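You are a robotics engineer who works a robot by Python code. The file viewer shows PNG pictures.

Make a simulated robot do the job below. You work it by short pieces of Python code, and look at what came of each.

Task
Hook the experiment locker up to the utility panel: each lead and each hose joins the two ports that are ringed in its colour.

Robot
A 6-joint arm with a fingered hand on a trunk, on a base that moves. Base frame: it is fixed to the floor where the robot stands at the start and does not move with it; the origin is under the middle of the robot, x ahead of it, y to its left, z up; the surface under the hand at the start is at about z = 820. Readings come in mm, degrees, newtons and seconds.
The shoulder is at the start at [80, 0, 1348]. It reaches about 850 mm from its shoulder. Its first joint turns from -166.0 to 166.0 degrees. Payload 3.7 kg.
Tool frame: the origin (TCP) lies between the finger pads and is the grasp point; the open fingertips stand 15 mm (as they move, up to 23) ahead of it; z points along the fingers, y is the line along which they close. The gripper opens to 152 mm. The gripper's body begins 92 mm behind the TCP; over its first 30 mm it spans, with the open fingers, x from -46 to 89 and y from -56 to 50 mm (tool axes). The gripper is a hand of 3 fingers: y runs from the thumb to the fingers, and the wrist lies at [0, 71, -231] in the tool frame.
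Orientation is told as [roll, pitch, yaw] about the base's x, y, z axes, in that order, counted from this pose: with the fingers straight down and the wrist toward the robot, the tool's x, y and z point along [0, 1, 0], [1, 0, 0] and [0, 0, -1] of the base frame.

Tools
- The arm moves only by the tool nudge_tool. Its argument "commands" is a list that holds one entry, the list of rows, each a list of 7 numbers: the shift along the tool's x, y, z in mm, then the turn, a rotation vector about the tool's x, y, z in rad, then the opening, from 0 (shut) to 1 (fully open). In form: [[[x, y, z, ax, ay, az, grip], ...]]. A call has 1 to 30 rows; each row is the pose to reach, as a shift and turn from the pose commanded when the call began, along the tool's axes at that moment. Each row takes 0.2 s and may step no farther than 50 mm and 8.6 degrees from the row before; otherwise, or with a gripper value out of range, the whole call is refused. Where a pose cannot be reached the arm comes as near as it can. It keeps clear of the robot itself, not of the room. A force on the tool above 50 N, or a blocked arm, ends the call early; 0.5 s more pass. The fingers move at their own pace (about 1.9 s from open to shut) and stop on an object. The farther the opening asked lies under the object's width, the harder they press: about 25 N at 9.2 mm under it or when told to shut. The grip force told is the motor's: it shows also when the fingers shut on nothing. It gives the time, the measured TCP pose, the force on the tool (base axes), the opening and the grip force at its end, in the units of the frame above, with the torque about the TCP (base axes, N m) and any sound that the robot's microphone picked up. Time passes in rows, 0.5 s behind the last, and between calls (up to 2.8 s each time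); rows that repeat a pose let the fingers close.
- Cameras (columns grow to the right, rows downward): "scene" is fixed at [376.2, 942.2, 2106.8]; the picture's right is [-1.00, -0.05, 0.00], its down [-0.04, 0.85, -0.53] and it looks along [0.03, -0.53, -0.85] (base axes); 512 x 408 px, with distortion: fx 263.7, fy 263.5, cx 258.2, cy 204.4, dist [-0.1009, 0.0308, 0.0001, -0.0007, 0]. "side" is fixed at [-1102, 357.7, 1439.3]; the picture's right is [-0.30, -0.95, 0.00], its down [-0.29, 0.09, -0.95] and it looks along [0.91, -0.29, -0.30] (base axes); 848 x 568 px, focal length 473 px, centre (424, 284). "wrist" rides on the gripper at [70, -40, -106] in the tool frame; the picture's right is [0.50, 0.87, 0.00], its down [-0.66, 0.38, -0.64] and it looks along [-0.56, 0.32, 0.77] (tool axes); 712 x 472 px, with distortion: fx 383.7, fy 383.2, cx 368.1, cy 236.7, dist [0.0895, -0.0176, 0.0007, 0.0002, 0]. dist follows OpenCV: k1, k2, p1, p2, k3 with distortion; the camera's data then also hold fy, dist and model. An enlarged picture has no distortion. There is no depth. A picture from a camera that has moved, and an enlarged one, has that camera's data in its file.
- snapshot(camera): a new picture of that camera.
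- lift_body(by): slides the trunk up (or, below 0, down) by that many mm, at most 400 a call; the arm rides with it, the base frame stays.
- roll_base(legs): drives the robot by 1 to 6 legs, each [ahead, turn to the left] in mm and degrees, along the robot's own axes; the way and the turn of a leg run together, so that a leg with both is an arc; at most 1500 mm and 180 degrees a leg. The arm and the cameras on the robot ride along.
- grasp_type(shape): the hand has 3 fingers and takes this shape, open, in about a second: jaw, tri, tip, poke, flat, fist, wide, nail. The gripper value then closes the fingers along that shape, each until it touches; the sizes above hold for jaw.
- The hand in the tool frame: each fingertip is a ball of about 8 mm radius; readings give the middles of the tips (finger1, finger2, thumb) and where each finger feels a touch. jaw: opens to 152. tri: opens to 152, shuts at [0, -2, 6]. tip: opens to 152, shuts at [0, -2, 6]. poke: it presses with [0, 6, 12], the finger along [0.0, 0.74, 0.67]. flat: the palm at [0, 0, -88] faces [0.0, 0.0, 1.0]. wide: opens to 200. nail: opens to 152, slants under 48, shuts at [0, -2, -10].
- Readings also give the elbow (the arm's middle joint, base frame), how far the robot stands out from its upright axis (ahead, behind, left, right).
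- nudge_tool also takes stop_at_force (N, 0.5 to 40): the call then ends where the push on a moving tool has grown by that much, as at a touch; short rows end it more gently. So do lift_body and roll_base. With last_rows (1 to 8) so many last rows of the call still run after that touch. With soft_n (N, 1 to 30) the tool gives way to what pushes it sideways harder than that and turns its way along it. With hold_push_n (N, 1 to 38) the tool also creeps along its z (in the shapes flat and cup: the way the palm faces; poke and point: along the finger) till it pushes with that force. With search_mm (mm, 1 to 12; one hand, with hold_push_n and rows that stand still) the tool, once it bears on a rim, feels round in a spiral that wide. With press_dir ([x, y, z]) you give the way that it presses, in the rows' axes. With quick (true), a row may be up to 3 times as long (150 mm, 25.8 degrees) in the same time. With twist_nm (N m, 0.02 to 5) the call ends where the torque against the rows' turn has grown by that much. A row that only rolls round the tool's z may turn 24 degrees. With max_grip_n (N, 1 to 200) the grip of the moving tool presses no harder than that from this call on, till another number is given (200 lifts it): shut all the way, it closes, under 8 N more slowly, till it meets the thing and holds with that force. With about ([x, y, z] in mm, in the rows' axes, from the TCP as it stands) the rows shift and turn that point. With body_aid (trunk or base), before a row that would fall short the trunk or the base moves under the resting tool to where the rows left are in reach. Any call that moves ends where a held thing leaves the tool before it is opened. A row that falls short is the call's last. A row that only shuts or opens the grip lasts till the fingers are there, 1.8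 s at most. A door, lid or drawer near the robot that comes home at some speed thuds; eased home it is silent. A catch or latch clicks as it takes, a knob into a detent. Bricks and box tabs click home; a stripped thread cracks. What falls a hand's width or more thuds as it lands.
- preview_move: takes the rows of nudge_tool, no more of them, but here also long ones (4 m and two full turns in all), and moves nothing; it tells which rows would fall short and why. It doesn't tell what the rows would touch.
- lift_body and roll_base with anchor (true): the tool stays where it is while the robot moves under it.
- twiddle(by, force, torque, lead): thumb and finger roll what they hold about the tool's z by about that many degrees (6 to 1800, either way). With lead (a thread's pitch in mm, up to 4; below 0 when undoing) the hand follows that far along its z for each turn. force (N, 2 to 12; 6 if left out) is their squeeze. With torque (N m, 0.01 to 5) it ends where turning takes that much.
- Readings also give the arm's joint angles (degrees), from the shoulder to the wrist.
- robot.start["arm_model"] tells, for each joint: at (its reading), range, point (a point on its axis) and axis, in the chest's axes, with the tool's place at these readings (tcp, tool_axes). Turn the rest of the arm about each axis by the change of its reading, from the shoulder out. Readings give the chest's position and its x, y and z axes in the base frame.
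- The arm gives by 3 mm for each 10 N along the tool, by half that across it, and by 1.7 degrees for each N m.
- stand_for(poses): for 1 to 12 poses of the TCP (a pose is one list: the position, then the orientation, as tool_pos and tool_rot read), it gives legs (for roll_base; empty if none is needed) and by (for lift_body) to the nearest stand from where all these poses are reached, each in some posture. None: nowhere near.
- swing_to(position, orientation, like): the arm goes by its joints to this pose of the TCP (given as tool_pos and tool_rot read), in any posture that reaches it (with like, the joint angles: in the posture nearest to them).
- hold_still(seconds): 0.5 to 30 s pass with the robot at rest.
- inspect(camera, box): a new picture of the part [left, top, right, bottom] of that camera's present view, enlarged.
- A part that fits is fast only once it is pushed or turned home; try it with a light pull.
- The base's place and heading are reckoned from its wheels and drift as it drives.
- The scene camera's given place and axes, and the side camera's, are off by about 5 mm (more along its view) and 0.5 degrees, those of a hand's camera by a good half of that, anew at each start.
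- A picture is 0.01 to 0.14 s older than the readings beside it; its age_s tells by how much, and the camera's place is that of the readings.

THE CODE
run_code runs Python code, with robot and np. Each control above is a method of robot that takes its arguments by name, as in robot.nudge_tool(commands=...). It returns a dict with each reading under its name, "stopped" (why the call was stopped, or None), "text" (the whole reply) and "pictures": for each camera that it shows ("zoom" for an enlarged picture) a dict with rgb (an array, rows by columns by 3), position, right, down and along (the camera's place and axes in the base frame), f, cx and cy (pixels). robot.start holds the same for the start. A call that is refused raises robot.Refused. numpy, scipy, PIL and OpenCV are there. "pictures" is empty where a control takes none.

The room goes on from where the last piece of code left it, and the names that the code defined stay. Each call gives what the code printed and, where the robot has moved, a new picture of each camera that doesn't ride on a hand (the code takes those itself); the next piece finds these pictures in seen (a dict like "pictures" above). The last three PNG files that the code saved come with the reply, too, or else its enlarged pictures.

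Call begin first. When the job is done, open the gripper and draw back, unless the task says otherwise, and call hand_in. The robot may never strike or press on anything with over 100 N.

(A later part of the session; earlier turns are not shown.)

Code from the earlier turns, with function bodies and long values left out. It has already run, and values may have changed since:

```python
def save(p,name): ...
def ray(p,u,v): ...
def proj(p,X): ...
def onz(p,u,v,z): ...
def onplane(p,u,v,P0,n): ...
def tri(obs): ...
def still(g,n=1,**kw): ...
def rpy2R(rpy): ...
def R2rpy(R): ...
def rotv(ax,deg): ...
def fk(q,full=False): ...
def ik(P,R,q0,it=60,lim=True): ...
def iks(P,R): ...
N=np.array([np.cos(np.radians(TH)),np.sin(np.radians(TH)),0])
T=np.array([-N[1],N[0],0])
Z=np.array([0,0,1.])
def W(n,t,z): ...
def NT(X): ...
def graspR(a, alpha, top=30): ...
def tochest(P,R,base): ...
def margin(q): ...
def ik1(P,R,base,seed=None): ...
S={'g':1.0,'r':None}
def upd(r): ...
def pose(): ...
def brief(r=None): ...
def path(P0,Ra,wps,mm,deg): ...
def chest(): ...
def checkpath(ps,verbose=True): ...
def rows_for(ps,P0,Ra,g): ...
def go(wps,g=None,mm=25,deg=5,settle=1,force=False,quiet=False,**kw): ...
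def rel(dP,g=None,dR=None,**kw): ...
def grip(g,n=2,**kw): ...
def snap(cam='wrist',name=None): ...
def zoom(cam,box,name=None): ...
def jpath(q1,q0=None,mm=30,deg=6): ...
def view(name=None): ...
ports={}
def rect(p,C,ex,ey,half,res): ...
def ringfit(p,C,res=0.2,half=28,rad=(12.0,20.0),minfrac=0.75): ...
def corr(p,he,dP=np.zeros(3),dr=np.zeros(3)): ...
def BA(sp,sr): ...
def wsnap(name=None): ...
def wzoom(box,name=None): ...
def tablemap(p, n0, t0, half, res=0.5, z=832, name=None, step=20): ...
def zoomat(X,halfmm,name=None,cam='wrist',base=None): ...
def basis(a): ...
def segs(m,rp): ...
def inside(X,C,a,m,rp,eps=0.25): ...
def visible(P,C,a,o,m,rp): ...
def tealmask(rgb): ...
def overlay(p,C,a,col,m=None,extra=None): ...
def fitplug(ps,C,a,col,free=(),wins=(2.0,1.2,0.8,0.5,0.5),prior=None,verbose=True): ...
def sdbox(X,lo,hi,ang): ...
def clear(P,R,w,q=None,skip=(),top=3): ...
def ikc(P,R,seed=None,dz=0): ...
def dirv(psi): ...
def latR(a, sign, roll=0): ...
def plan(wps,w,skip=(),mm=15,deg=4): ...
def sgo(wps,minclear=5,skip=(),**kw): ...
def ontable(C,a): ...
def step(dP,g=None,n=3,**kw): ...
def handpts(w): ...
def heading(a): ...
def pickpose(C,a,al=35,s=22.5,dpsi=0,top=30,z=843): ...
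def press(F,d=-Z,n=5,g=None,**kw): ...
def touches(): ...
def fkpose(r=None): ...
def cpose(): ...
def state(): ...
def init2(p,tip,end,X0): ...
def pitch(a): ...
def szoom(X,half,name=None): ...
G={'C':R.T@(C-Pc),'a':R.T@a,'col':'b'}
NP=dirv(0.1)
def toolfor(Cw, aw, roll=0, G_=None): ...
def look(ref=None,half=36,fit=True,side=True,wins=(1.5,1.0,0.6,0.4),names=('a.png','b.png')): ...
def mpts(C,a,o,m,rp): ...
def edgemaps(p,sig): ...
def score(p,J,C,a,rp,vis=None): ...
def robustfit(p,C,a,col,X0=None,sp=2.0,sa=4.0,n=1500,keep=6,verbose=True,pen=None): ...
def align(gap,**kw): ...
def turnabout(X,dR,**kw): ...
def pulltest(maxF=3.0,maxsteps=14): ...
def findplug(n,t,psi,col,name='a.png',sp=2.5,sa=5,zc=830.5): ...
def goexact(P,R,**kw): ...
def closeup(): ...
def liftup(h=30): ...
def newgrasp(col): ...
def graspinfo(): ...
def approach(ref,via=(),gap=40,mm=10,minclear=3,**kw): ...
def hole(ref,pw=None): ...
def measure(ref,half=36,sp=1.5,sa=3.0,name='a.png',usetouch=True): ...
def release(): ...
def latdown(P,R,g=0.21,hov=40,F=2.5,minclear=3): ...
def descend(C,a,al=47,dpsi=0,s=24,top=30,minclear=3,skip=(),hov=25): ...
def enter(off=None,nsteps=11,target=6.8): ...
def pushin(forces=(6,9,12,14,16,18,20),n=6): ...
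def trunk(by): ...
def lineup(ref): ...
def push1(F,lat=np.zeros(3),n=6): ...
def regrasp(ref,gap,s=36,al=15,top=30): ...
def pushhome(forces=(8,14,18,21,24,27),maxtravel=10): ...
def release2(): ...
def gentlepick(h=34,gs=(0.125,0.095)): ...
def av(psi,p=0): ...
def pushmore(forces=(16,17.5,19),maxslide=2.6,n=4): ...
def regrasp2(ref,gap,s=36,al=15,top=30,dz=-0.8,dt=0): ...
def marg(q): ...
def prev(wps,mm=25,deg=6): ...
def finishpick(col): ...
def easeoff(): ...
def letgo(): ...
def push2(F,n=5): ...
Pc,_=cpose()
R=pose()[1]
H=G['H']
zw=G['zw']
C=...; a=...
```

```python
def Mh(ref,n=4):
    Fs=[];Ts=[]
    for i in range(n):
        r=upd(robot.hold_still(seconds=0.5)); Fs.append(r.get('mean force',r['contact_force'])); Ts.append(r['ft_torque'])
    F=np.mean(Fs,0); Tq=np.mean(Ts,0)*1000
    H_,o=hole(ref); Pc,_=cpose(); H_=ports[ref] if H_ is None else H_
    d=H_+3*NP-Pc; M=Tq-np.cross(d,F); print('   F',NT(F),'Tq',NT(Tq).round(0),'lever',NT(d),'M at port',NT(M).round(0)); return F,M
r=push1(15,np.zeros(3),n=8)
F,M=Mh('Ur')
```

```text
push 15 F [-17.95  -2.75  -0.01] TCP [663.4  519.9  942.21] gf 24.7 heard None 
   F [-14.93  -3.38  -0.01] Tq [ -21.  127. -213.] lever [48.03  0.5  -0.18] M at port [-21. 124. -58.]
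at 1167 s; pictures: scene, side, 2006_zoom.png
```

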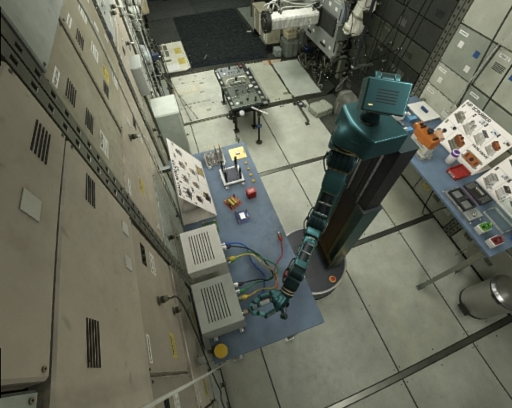

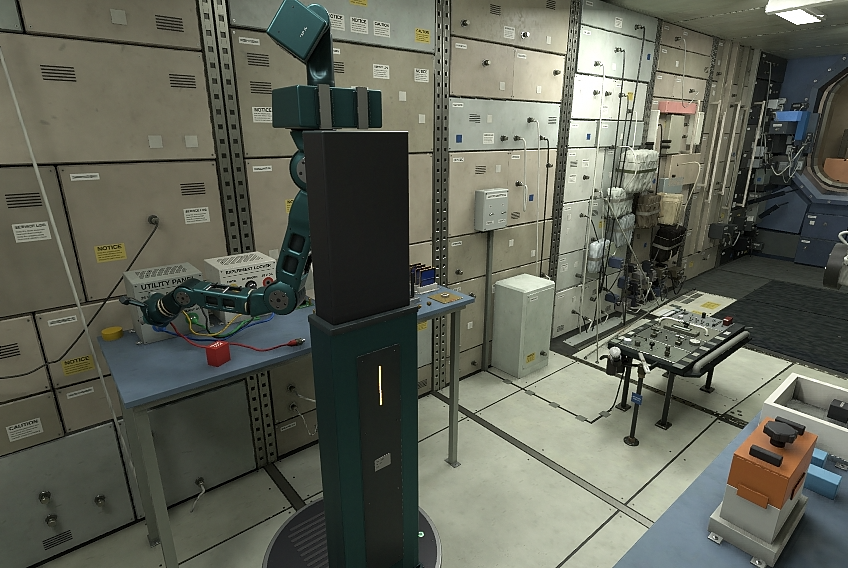

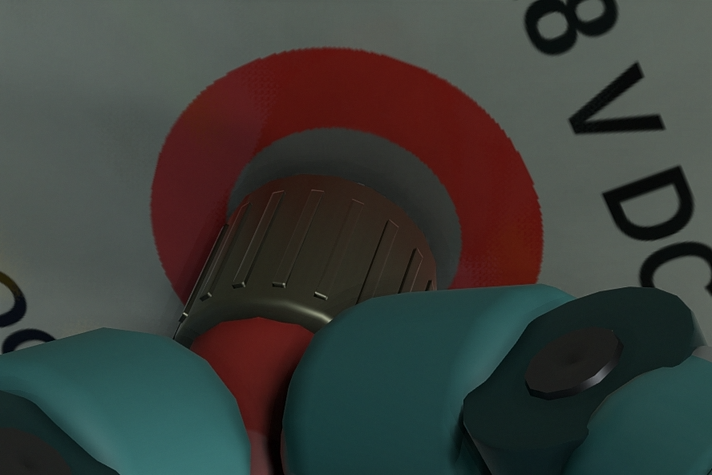

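```python
def relieve(ref,F,M,k=1/40.):
    m=M-(M@NP)*NP; ang=np.clip(np.linalg.norm(m)*k,0,3.5); dR=rotv(m/np.linalg.norm(m),ang)
    Pc,_=cpose(); X=ports[ref]+3*NP; lat=np.clip((F-(F@NP)*NP+0.3*Z)*0.5,-1.5,1.5)
    return rel(X+dR@(Pc-X)-Pc+lat,dR=dR,mm=1.5,deg=1.0,settle=2)
relieve('Ur',F,M); F,M=Mh('Ur')
```

```text
t 1167.8 NT [663.97 519.28 945.7 ] rot [69.0, -28.3, -59.1] F [-13.39  -1.17  -2.5 ] Tq [ 0.03  0.14 -0.05] w 10.3 gf 25.3 q [-46.0, 13.6, 0.0, 86.0, -5.7, -43.1, 85.7] stop None
    touch : [[6.4, 5.9, 10.1], [-10.1, 8.0, 14.0], [0.3, -8.0, 11.4]]
   F [-13.29  -1.32  -2.27] Tq [  3. 134. -85.] lever [48.29 -0.03 -2.37] M at port [  6.  -8. -21.]
at 1170 s; pictures: scene, side, 2016_zoom.png
```

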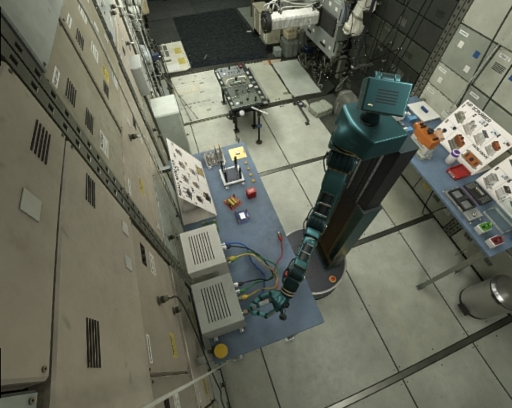

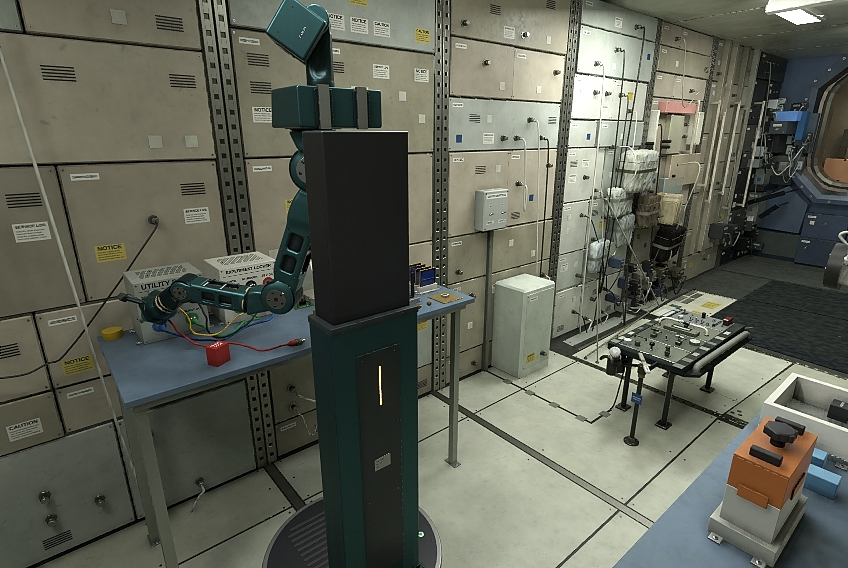

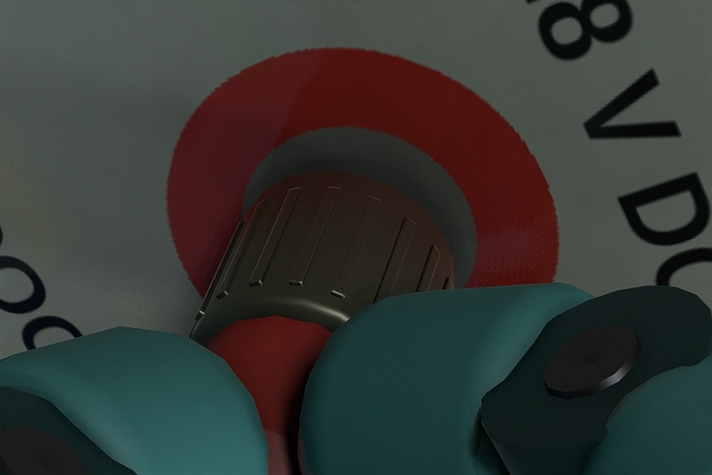

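```python
for F_ in (20,25,29,33):
    r=push1(F_,np.zeros(3),n=5); print('     Tq',NT(np.array(r['ft_torque'])*1000).round(0))
    if r.get('heard') or r['stopped']: break
zoomat(ports['Ur']-25*NP,40,'b.png'); zoomat(ports['Ur']-20*NP,45,'c.png',cam='scene')
```

```text
push 20 F [-15.56  -1.34  -1.6 ] TCP [667.26 520.28 945.48] gf 25.2 heard snap 
     Tq [ -29.  195. -100.]
at 1171 s; pictures: scene, side, b.png, c.png
```

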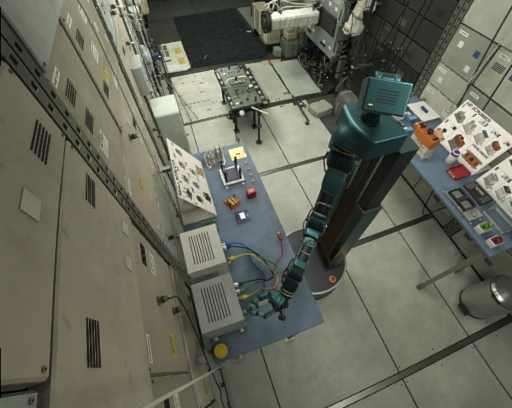

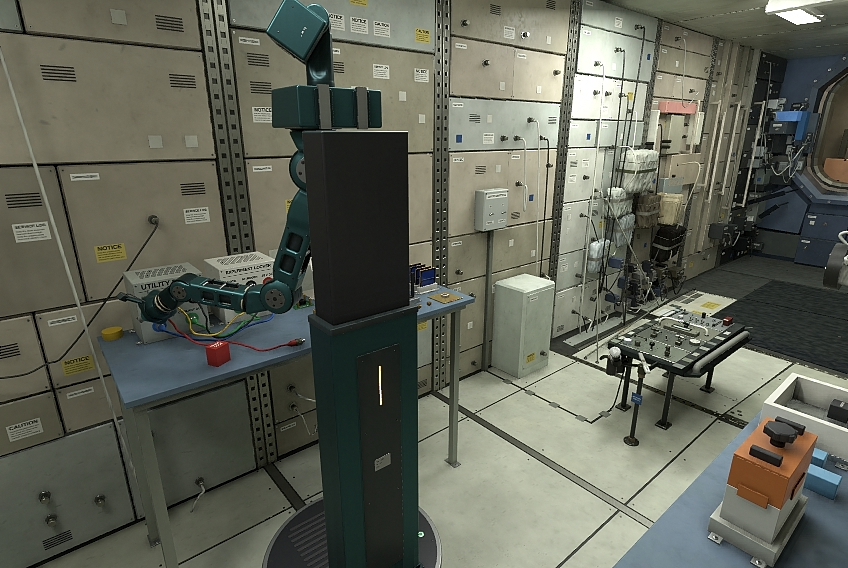

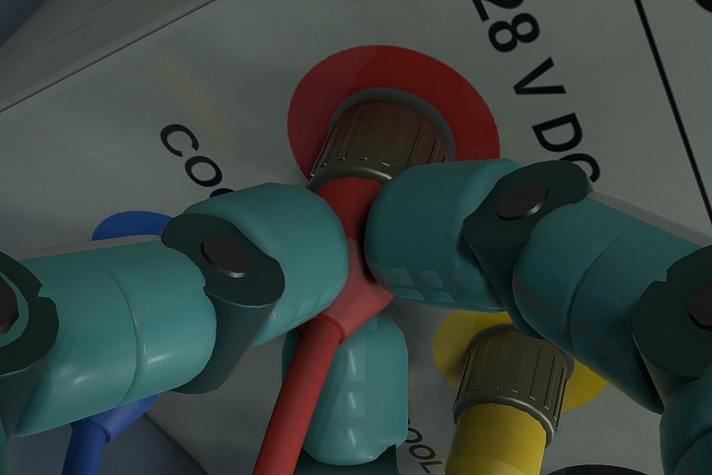

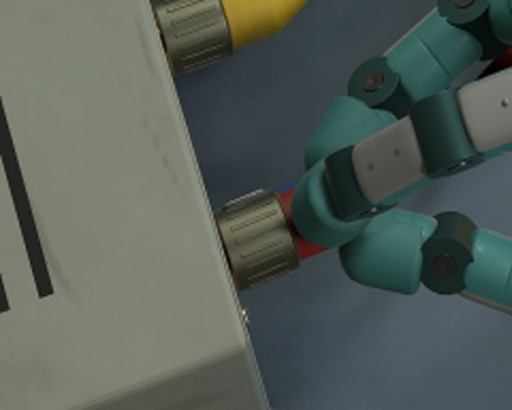

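```python
pulltest(maxF=2.0,maxsteps=12); release2()
zoomat(ports['Ur']-20*NP,45,'c.png',cam='scene')
wps=[(W(600,440,1040),graspR(dirv(0),32,30)),(W(560,260,1020),graspR(dirv(-15),55,10)),(W(470,170,920),graspR(dirv(-15),82,-30))]
prev(wps)
sgo(wps,g=0.5,mm=18,deg=4,settle=2)
zoom('scene',[222,215,322,325],'a.png'); pw=wsnap(); tablemap(pw,450,180,(110,80),0.33,z=830,name='b.png')
```

```text
pull: F [-11.55  -0.68  -0.8 ] n 667.4  
   pull: F [-8.18  0.12 -1.29] n 668.2  
   pull: F [-2.51  0.44 -1.95] n 668.0  
   pull: F [ 0.23  1.7  -0.68] n 667.0  
   pull: F [ 1.61 -0.26  0.34] n 667.0  
   pull: F [ 2.74  1.06 -0.9 ] n 667.0  
t 1177.9 NT [665.7  519.56 946.8 ] rot [69.7, -28.4, -59.1] F [ 0.08 -0.04  0.1 ] Tq [-0.02 -0.01  0.01] w 37.0 gf 0.0 q [-46.0, 13.4, 0.0, 86.2, -6.1, -42.5, 85.7] stop None
t 1179.6 NT [663.48 520.99 969.5 ] rot [69.5, -28.3, -59.2] F [ 0.17 -0.39 -0.8 ] Tq [-0.02 -0.02 -0.02] w 37.0 gf 0.0 q [-46.4, 13.5, 0.0, 91.0, -5.9, -47.4, 85.4] stop None
t 1181.1 NT [ 642.69  518.93 1008.5 ] rot [69.5, -28.3, -59.2] F [ 0.11  0.28 -0.3 ] Tq [ 0.06 -0.01 -0.02] w 37.0 gf 0.0 q [-48.6, 12.4, 0.0, 101.3, -7.4, -56.8, 86.7] stop None
20 every row is in reach
fingertips at the last pose, as now bent (base frame): [[389.0, 314.0, 917.0], [347.0, 332.0, 911.0], [383.0, 359.0, 917.0]]
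path: rows 32 margin 6.0 err 0.0 end q [ 18. -10.   0. 135.  36. -96. 127.]
  clearance [(54.9, 'U', 'f12', 0), (83.1, 'table', 'f22', 31), (101.9, 'radio', 'f11', 31), (107.2, 'L', 'f12', 14)]
t 1187.8 NT [470.42 169.95 921.9 ] rot [7.1, 3.7, -112.7] F [ 0.67 -0.05 -0.46] Tq [-0.    0.02 -0.02] w 75.0 gf 0.1 q [17.3, -9.8, 0.0, 134.8, 35.5, -95.1, 127.1] stop None
at 1188 s; pictures: scene, side, c.png, a.png, b.png
```

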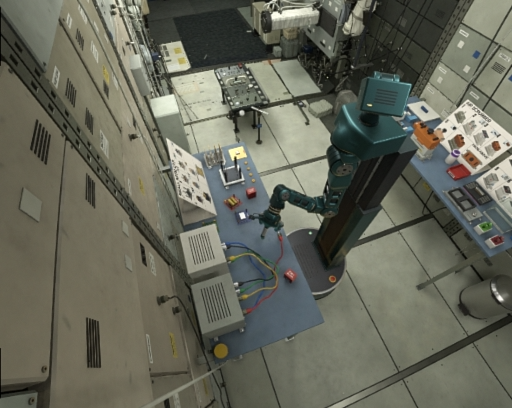

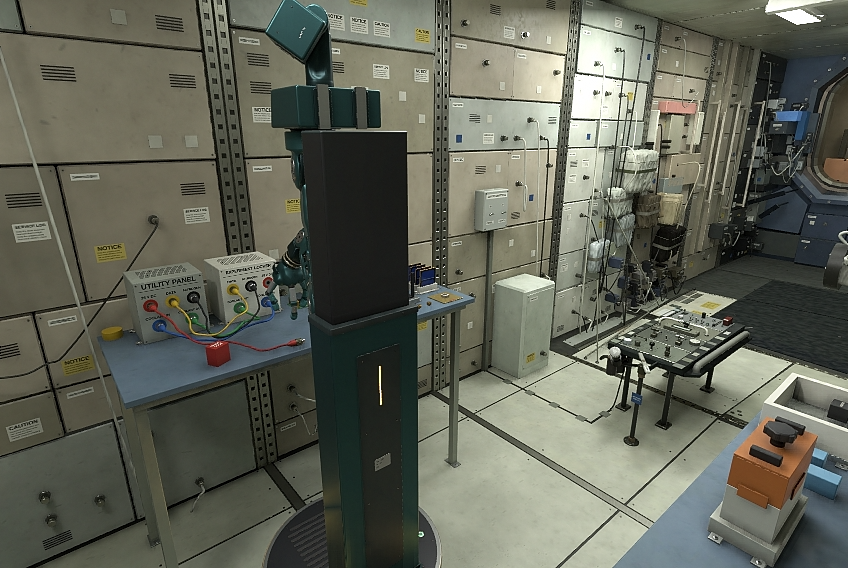

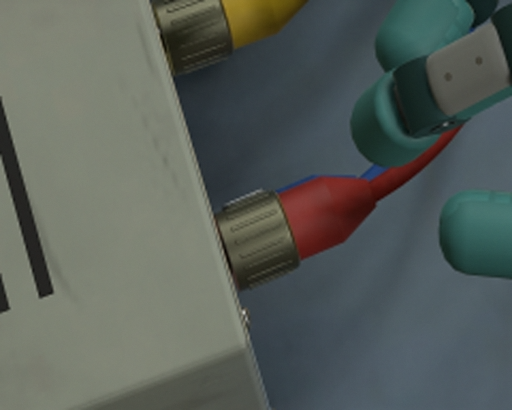

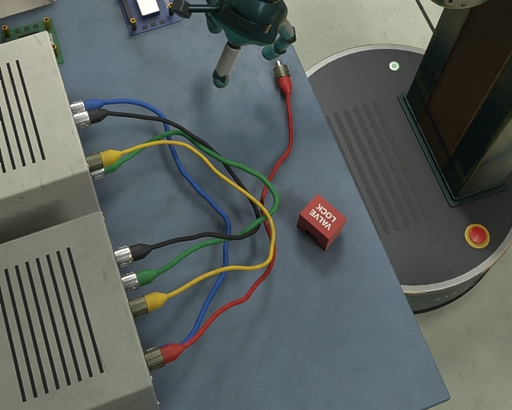

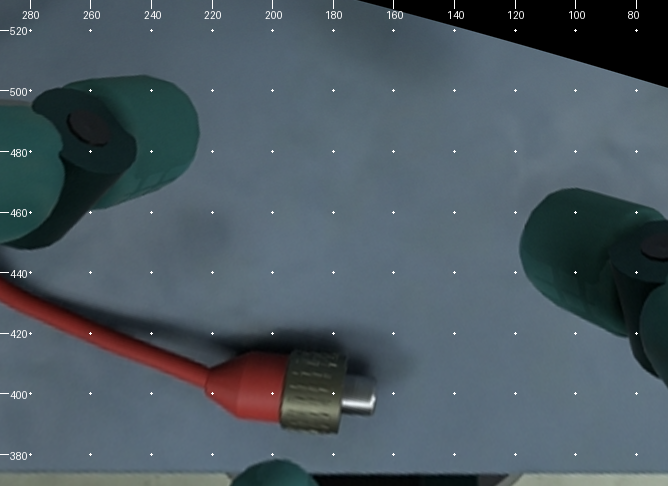

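```python
Cr,ar,_=findplug(400,177,-93,'r')
af=dirv(heading(ar)+90); P=Cr-22*ar+6.5*af; P[2]=838
for al in (84,90):
    R=graspR(af,al,-30); print(al,ikc(P,R),ikc(P,R,dz=-40)); prev([(P+35*Z,R),(P,R)])
```

```text
plug r [399.78 176.8  829.84] heading -96.4 pitch -1.5
84 (array([ 17.92, -22.78,   0.  , 126.85,  39.2 , -85.12, 108.97]), np.float64(0.00044219112077420046)) (array([ 17.92, -21.32,   0.  , 134.79,  39.07, -92.41, 114.9 ]), np.float64(6.0737569586631405e-05))
6 would fall short: row 4, 5, 6 (row 4: the arm would meet the robot's body; short by 10.0 mm and 1.0 degrees; the last pose is in reach with the trunk moved by -100.0 mm; with body_aid the robot looks for a place from which the rows are in reach)
fingertips at the last pose, as now bent (base frame): [[338.0, 306.0, 833.0], [261.0, 326.0, 826.0], [316.0, 382.0, 834.0]]
90 (array([ 16.33, -18.46,   0.  , 125.06,  37.4 , -90.97, 115.13]), np.float64(0.0006115387114207946)) (array([ 16.33, -16.71,   0.  , 132.73,  37.87, -98.44, 120.89]), np.float64(7.762417537103569e-05))
6 every row is in reach
fingertips at the last pose, as now bent (base frame): [[337.0, 305.0, 831.0], [260.0, 325.0, 831.0], [316.0, 382.0, 831.0]]
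at 1188 s; pictures: scene, side, a.png
```

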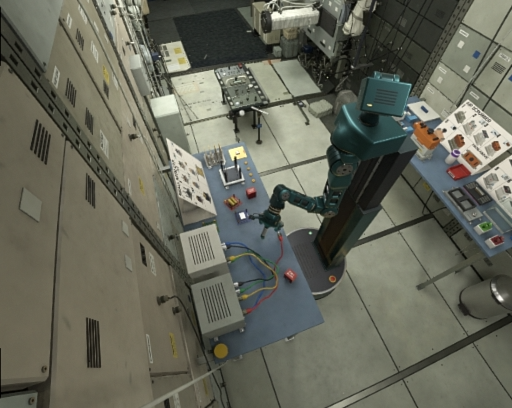

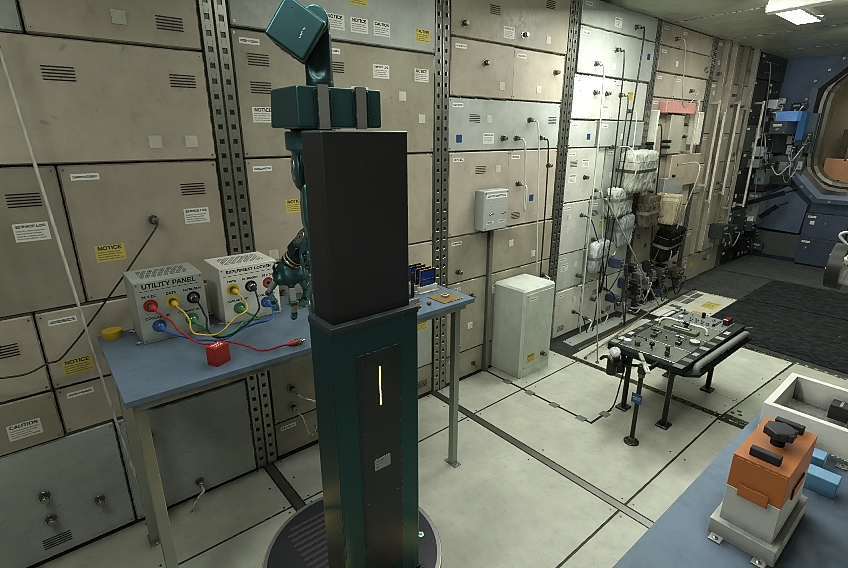

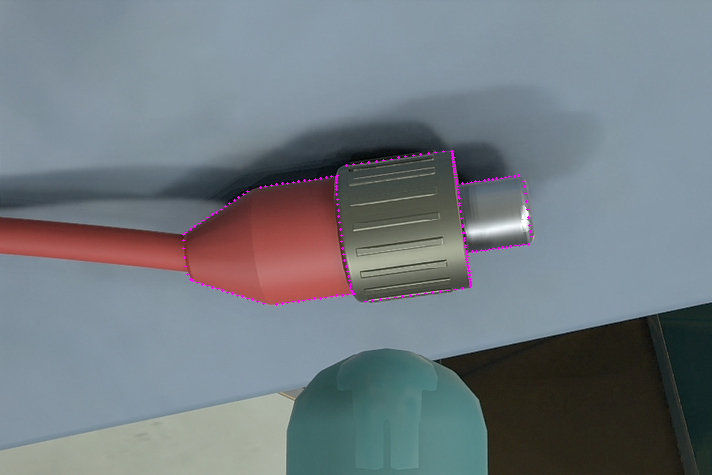

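```python
P=Cr-21*ar+6.5*af; P[2]=837; R=graspR(af,91,-30)
latdown(P,R,hov=35); press(2,n=3); state()
zoomat(Cr-20*ar,50,'a.png')
```

```text
t 1189.5 NT [470.61 169.88 921.9 ] rot [7.1, 3.7, -112.7] F [-0.04  0.08  0.18] Tq [-0.03  0.    0.  ] w 32.6 gf 0.1 q [17.2, -9.7, 0.0, 134.8, 35.5, -95.1, 127.1] stop None
   tips [[21.6, 11.9, 6.1], [-19.6, 12.2, 6.6], [-0.5, -24.0, 6.0]]
path: rows 9 margin 12.1 err 0.0 end q [ 16. -18.   0. 124.  37. -92. 116.]
  clearance [(104.3, 'radio', 'f11', 0), (130.6, 'cube', 'th0', 8), (160.5, 'L', 'cam', 0)]
t 1194.0 NT [408.92 198.47 842.4 ] rot [-0.9, -0.4, -104.0] F [-0.89 -0.07 -0.6 ] Tq [0.   0.03 0.01] w 32.5 gf 0.1 q [16.2, -17.5, 0.0, 124.8, 37.4, -92.5, 116.0] stop None
t 1195.9 NT [408.75 196.7  837.4 ] rot [-0.9, -0.4, -104.0] F [-0.04  0.14  0.27] Tq [-0.   -0.01  0.01] w 31.8 gf 0.1 q [16.2, -17.7, 0.0, 123.7, 37.4, -91.4, 115.2] stop None
   cam-pose [408.82 197.94 837.29] tips [[21.6, 11.9, 6.1], [-20.7, 11.3, 5.8], [-0.5, -24.0, 6.0]] touch(world) []
t 1196.6 NT [409.48 198.78 836.9 ] rot [-0.7, -0.4, -104.0] F [0.5  0.11 1.05] Tq [-0.06 -0.03  0.02] w 31.9 gf 0.1 q [16.2, -17.9, 0.0, 123.5, 37.4, -91.1, 114.9] stop None
    touch : [[21.3, 9.0, 15.6], None, None]
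   cam-pose [409.61 198.93 836.75] tips [[21.6, 11.9, 6.1], [-20.7, 11.3, 5.8], [-0.5, -24.0, 6.0]] touch(world) [[421.3, 179.2, 820.9], None, None]
at 1197 s; pictures: scene, side, a.png
```

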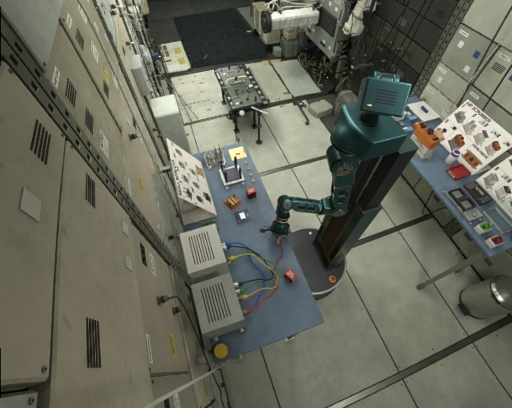

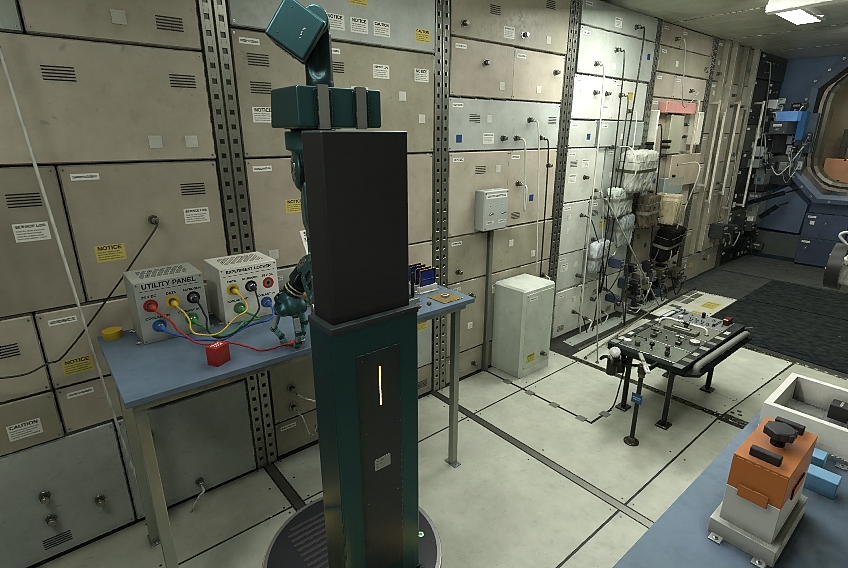

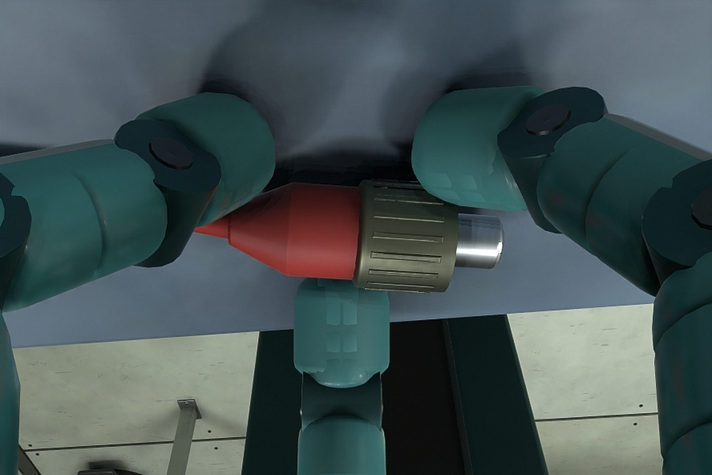

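```python
grip(0.03,4); state()
r=rel(20*Z+6*N,mm=4,settle=2); state(); zoomat(cpose()[0]-5*Z,50,'a.png')
if not r['stopped'] and all(t is not None for t in r.get('touch',[None])):
    sgo([(W(450,225,890),graspR(dirv(-15),88,-30))],mm=8,deg=3,settle=1,stop_at_force=4)
    trunk(80)
    Rl=graspR(dirv(-15),86,-30)
    wps=[(W(455,290,950),Rl),(W(458,350,990),Rl)]
    prev(wps); plan(wps,25)
zoom('scene',[222,225,322,335],'b.png'); zoom('side',[120,250,320,380],'c.png')
```

```text
t 1198.0 NT [409.09 198.08 838.2 ] rot [-0.8, -0.4, -104.0] F [ 1.28 -1.09  4.52] Tq [-0.03  0.09  0.04] w 15.4 gf 25.0 q [16.1, -17.7, 0.0, 123.7, 37.4, -91.4, 115.1] stop None
    touch : [[5.3, 5.8, 3.9], [-15.9, 9.2, 9.0], [-1.6, -7.5, 4.3]]
   tips [[8.5, 4.8, 4.2], [-19.9, 10.0, 8.1], [0.2, -12.2, 4.5]]
   cam-pose [408.51 198.02 837.17] tips [[8.5, 4.8, 4.2], [-19.9, 10.0, 8.1], [0.2, -12.2, 4.5]] touch(world) [[409.3, 190.2, 833.2], [390.1, 199.9, 828.5], [411.6, 205.0, 832.8]]
t 1199.7 NT [415.4  197.68 855.3 ] rot [-0.8, -0.4, -104.0] F [ 0.19  0.09 -0.28] Tq [0.01 0.01 0.  ] w 13.5 gf 25.4 q [15.7, -16.2, 0.0, 126.5, 37.4, -94.6, 118.1] stop None
    touch : [[2.7, 5.2, 2.5], [-16.1, 11.0, 8.0], [-1.5, -7.2, 4.0]]
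   cam-pose [415.08 197.74 854.77] tips [[7.5, 4.5, 2.6], [-21.7, 11.0, 8.6], [0.2, -9.4, 4.7]] touch(world) [[414.2, 191.9, 852.3], [395.5, 198.3, 847.1], [418.0, 204.5, 850.7]]
path: rows 4 margin 14.9 err 0.0 end q [  4. -13.   0. 132.  29. -89. 137.]
  clearance [(30.6, 'table', 'th2', 0), (123.4, 'radio', 'f10', 0), (134.4, 'cube', 'th0', 1)]
t 1202.5 NT [448.99 223.69 889.2 ] rot [1.5, 0.7, -112.6] F [-0.52 -0.22 -0.2 ] Tq [-0.02 -0.   -0.01] w 13.5 gf 25.1 q [4.3, -12.8, 0.0, 131.4, 29.3, -89.2, 136.5] stop None
    touch : [[3.0, 5.1, 2.9], [-16.5, 10.7, 7.7], [-1.8, -6.2, 3.6]]
t 1204.3 NT [450.69 224.95 889.7 ] rot [1.5, 0.7, -112.6] F [-0.11  0.26  0.1 ] Tq [-0.01 -0.03  0.02] w 13.4 gf 25.5 q [4.4, -15.7, 0.0, 116.2, 30.7, -73.4, 127.2] stop None
    touch : [[3.6, 4.2, 2.6], [-16.6, 10.9, 8.2], [-1.7, -6.1, 4.5]]
   chest [27.7, 225.1, 1443.9]
7 every row is in reach
fingertips at the last pose, as now bent (base frame): [[299.0, 490.0, 988.0], [270.0, 493.0, 980.0], [298.0, 505.0, 987.0]]
path: rows 11 margin 8.1 err 0.0 end q [-29.  -7.   0. 132.   9. -84. 164.]
  clearance [(65.8, 'table', 'f22', 0), (102.1, 'cube', 'f22', 7), (150.9, 'radio', 'f11', 0), (160.0, 'L', 'cam', 1)]
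at 1204 s; pictures: scene, side, a.png, b.png, c.png
```

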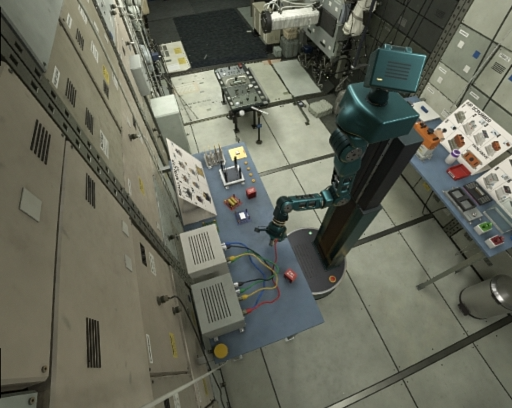

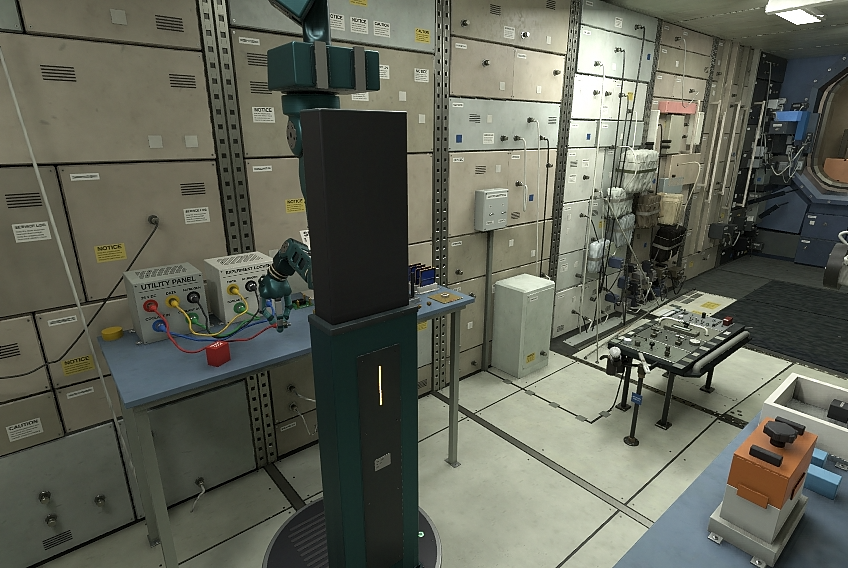

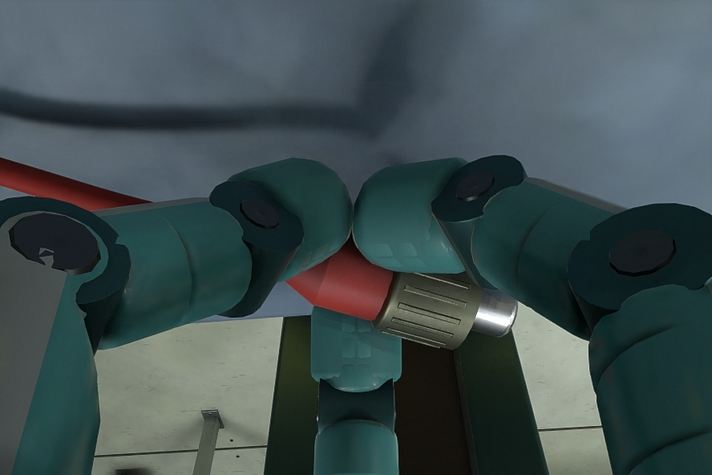

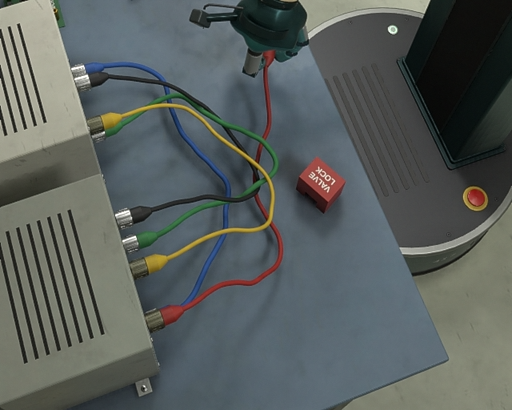

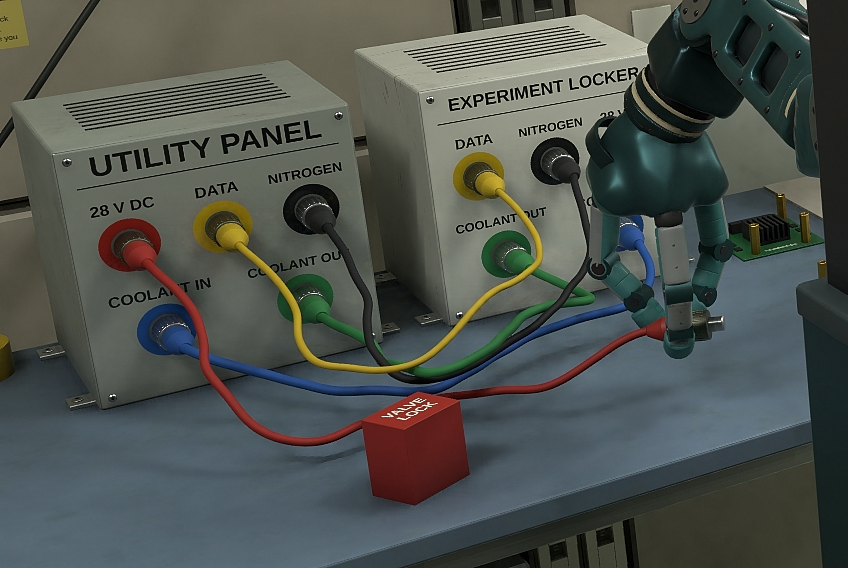

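```python
Rl=graspR(dirv(10),86,-30)
wps=[(W(450,245,905),Rl),(W(452,300,950),Rl),(W(455,350,990),Rl)]
r=prev(wps)
if r['text'].startswith('every'):
    sgo(wps,mm=10,deg=3,settle=2,stop_at_force=3); print(S['r']['fingertips'])
zoom('scene',[222,225,322,335],'b.png'); zoom('side',[120,250,320,380],'c.png')
```

```text
11 every row is in reach
fingertips at the last pose, as now bent (base frame): [[298.0, 491.0, 988.0], [271.0, 483.0, 980.0], [291.0, 505.0, 987.0]]
path: rows 17 margin 17.2 err 0.0 end q [-21.  -5.   0. 130.  29. -92. 139.]
  clearance [(57.9, 'table', 'f22', 0), (97.5, 'cube', 'th2', 11), (144.7, 'radio', 'f11', 0), (162.0, 'L', 'cam', 5)]
t 1212.2 NT [455.13 349.67 990.6 ] rot [3.3, 2.2, -88.6] F [ 0.06 -0.06 -0.68] Tq [-0.03  0.01  0.01] w 13.4 gf 25.1 q [-21.4, -5.3, 0.0, 129.3, 28.5, -91.1, 139.0] stop None
    touch : [[2.7, 4.8, 2.6], [-15.8, 10.7, 8.2], [-2.3, -5.7, 3.9]]
[[6.9, 3.9, 2.7], [-21.7, 11.0, 8.6], [0.2, -9.4, 4.7]]
at 1212 s; pictures: scene, side, b.png, c.png
```

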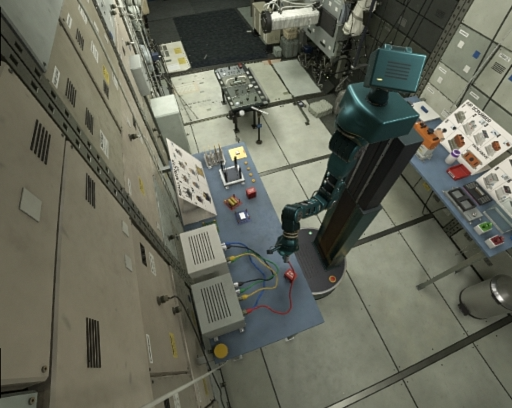

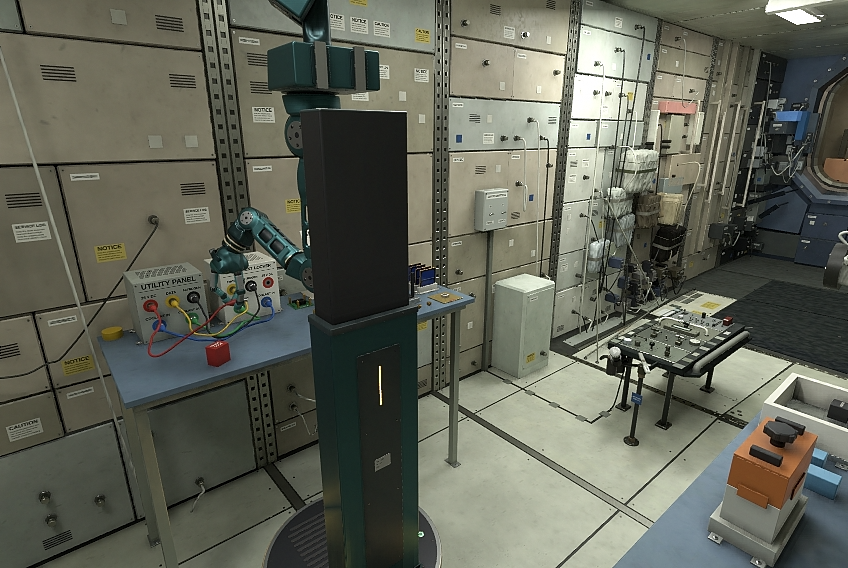

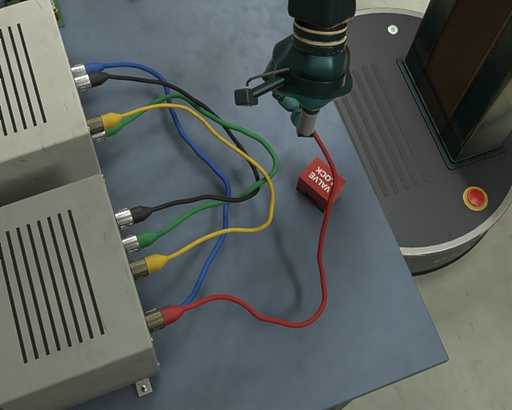

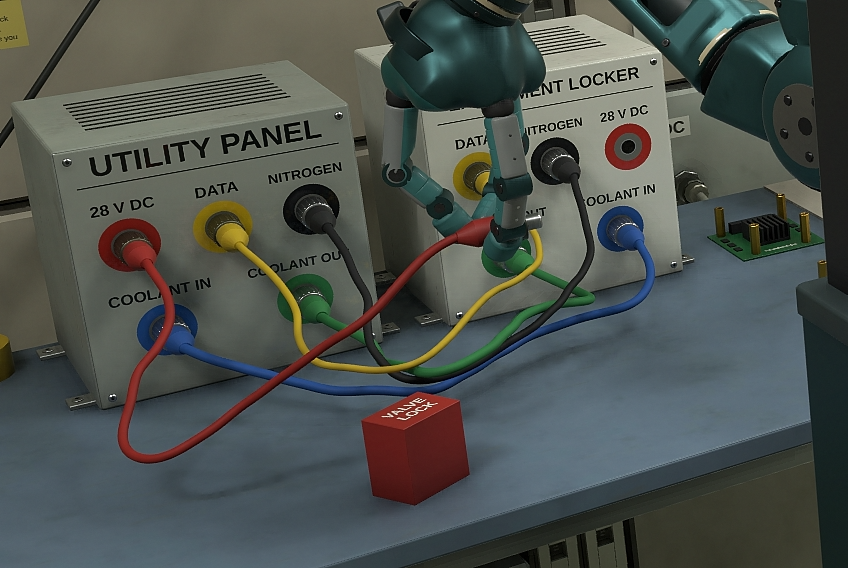

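```python
wps=[(W(540,310,1030),graspR(dirv(5),84,-30)),(W(575,185,1020),graspR(dirv(10),84,-30)),(W(540,150,930),graspR(dirv(18),86,-30)),(W(505,148,862),graspR(dirv(20),89,-30))]
r=prev(wps)
if r['text'].startswith('every'):
    sgo(wps,mm=10,deg=3,settle=2,stop_at_force=3); print(S['r']['fingertips'])
zoom('scene',[222,215,322,325],'b.png'); zoom('side',[120,250,320,380],'c.png'); zoomat(cpose()[0]-5*Z,50,'a.png')
```

```text
20 every row is in reach
fingertips at the last pose, as now bent (base frame): [[421.0, 324.0, 861.0], [396.0, 311.0, 853.0], [412.0, 337.0, 859.0]]
path: rows 29 margin 6.2 err 0.0 end q [  21.    4.    0.   92.   41. -101.   84.]
  clearance [(28.4, 'table', 'f22', 28), (63.5, 'radio', 'f11', 28), (82.4, 'L', 'cam', 22), (121.7, 'cube', 'th2', 0)]
t 1229.7 NT [506.26 148.68 861.4 ] rot [1.2, 0.2, -77.8] F [ 0.71  0.49 -0.26] Tq [-0.01  0.03 -0.01] w 13.5 gf 24.5 q [20.5, 3.8, 0.0, 90.9, 40.2, -100.2, 83.5] stop None
    touch : [[3.2, 5.2, 2.7], [-16.3, 11.7, 8.4], [-2.6, -5.3, 4.3]]
[[6.9, 3.9, 2.7], [-21.7, 11.0, 8.6], [0.9, -8.5, 3.9]]
at 1230 s; pictures: scene, side, b.png, c.png, a.png
```

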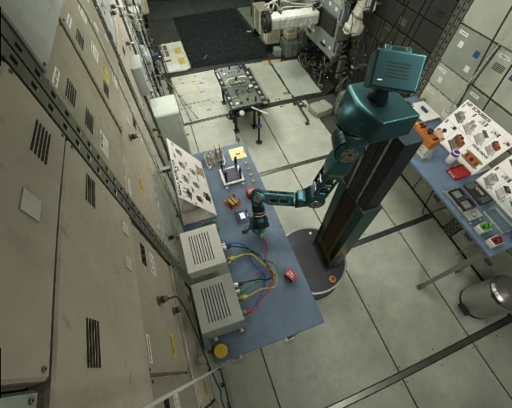

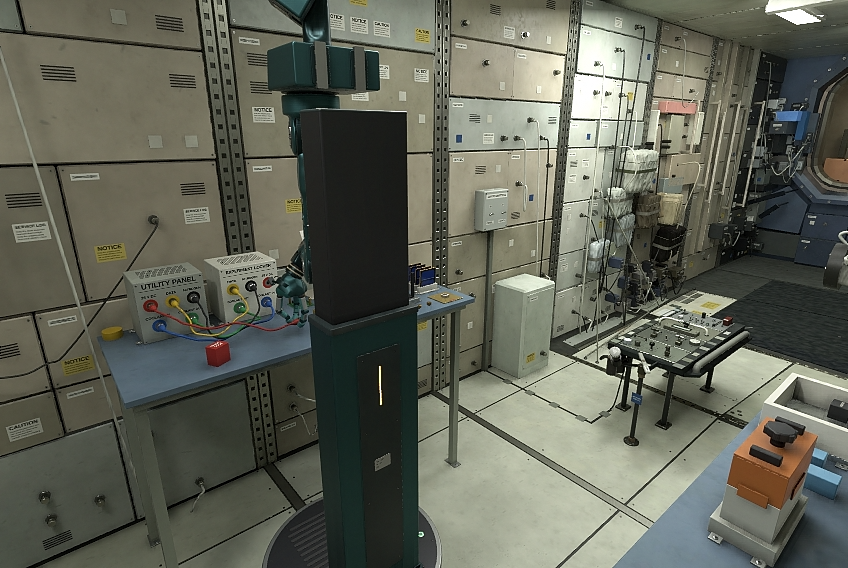

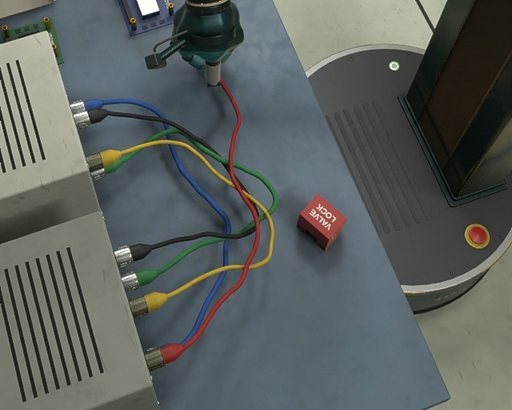

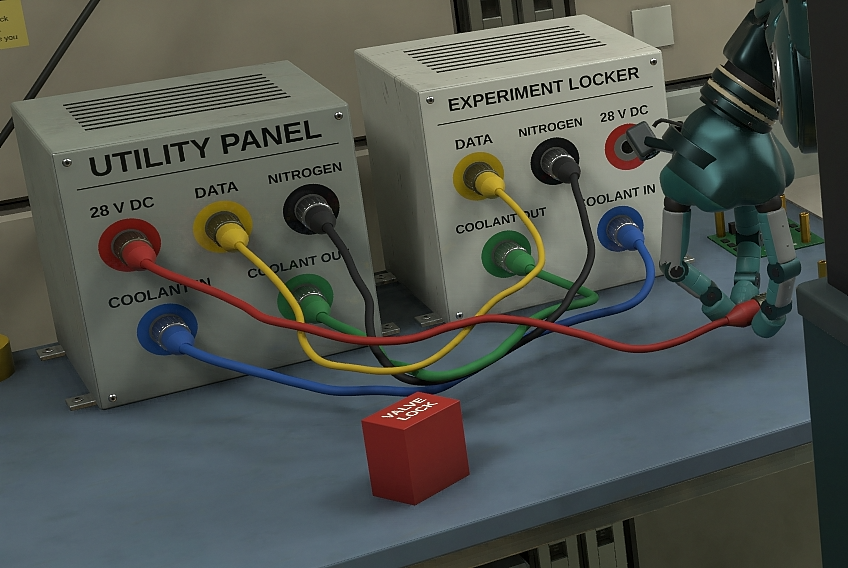

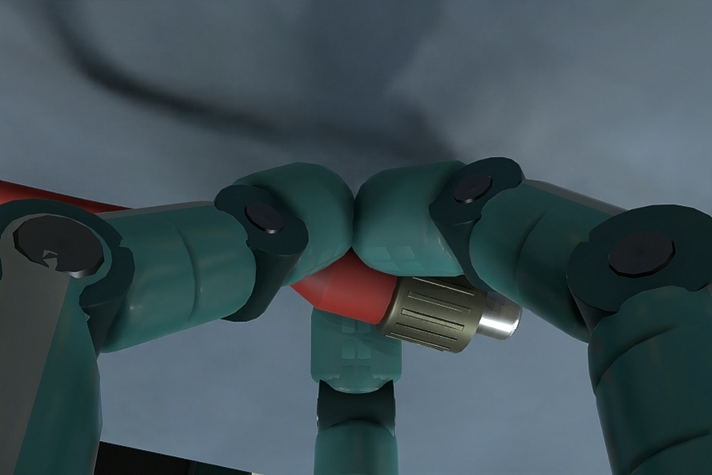

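```python
rel([0,0,-19],mm=4,settle=1,stop_at_force=4); press(2,n=9); state(); grip(0.3,4)
tc=S['r'].get('touch'); Rn=pose()[1]
if not tc or all(t is None or (Rn@np.array(t))[2]<-11 for t in tc):
    rel([0,0,40],mm=6,settle=1)
    sgo([(W(495,150,905),graspR(dirv(-60),60,10))],g=0.5,mm=12,deg=5,settle=1)
    trunk(-120)
    sgo([(W(497,145,905),graspR(dirv(-85),50,30))],mm=12,deg=5,settle=2)
pw=wsnap(); tablemap(pw,490,130,(110,80),0.33,z=830,name='b.png'); zoom('side',[120,250,320,380],'c.png')
```

```text
t 1231.0 NT [505.68 148.59 842.9 ] rot [1.2, 0.2, -77.8] F [ 0.65  1.35 -0.2 ] Tq [-0.   -0.01  0.02] w 13.6 gf 24.0 q [20.4, 4.2, 0.0, 86.3, 39.8, -97.0, 80.8] stop None
    touch : [[2.5, 5.2, 2.4], [-16.7, 11.0, 7.8], [-1.9, -5.2, 3.8]]
t 1233.3 NT [506.24 148.36 838.7 ] rot [1.1, 0.3, -77.8] F [0.11 0.03 0.47] Tq [-0.01  0.04 -0.04] w 13.6 gf 24.5 q [20.5, 4.4, 0.0, 85.2, 39.7, -96.4, 80.2] stop None
    touch : [[3.1, 4.8, 3.0], [-16.3, 11.1, 8.9], [-1.7, -4.5, 4.1]]
   cam-pose [505.35 148.02 839.37] tips [[6.9, 3.9, 2.7], [-21.7, 11.0, 8.6], [0.9, -8.5, 3.9]] touch(world) [[507.7, 142.8, 836.4], [487.6, 139.9, 830.1], [504.5, 152.8, 835.3]]
t 1235.3 NT [505.18 147.07 837.5 ] rot [1.1, 0.3, -77.7] F [0.44 0.07 1.3 ] Tq [-0.01 -0.03  0.02] w 46.7 gf 0.1 q [20.5, 4.3, 0.0, 85.1, 39.7, -96.2, 80.0] stop None
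   tips [[26.6, 15.8, 5.7], [-26.6, 16.9, 5.8], [0.4, -30.6, 6.0]]
t 1237.1 NT [507.13 147.9  877.3 ] rot [1.1, 0.3, -77.7] F [-0.02 -0.32 -0.6 ] Tq [-0.01 -0.04 -0.03] w 46.7 gf 0.1 q [20.5, 3.9, 0.0, 94.2, 40.7, -102.9, 85.7] stop None
path: rows 13 margin 14.4 err 0.0 end q [ -4. -18.   0. 117.   3. -55. 131.]
  clearance [(45.7, 'table', 'f22', 0), (63.5, 'radio', 'f11', 0), (107.3, 'L', 'cam', 0)]
t 1239.6 NT [493.45 149.54 905.5 ] rot [29.4, -4.8, -119.8] F [-0.59  0.67 -0.1 ] Tq [0. 0. 0.] w 75.7 gf 0.1 q [-3.8, -18.0, 0.0, 116.4, 2.3, -54.4, 132.0] stop None
t 1242.0 NT [493.77 149.52 906.  ] rot [29.4, -4.7, -119.7] F [ 0.03 -0.98  0.2 ] Tq [0. 0. 0.] w 75.7 gf 0.0 q [-3.7, -12.5, 0.0, 138.9, 2.0, -82.3, 132.9] stop None
   chest [26.8, 224.0, 1326.3]
path: rows 5 margin 9.0 err 0.0 end q [-16.  -4.   0. 130. -20. -93. 141.]
  clearance [(56.5, 'table', 'f22', 0), (81.7, 'radio', 'f12', 0), (122.6, 'L', 'cam', 4)]
t 1243.4 NT [497.04 145.07 904.8 ] rot [36.3, -18.9, -128.8] F [ 0.05  0.29 -0.16] Tq [ 0.    0.01 -0.04] w 75.7 gf 0.0 q [-16.5, -4.4, 0.0, 129.2, -20.1, -92.2, 141.0] stop None
at 1243 s; pictures: scene, side, b.png, c.png
```

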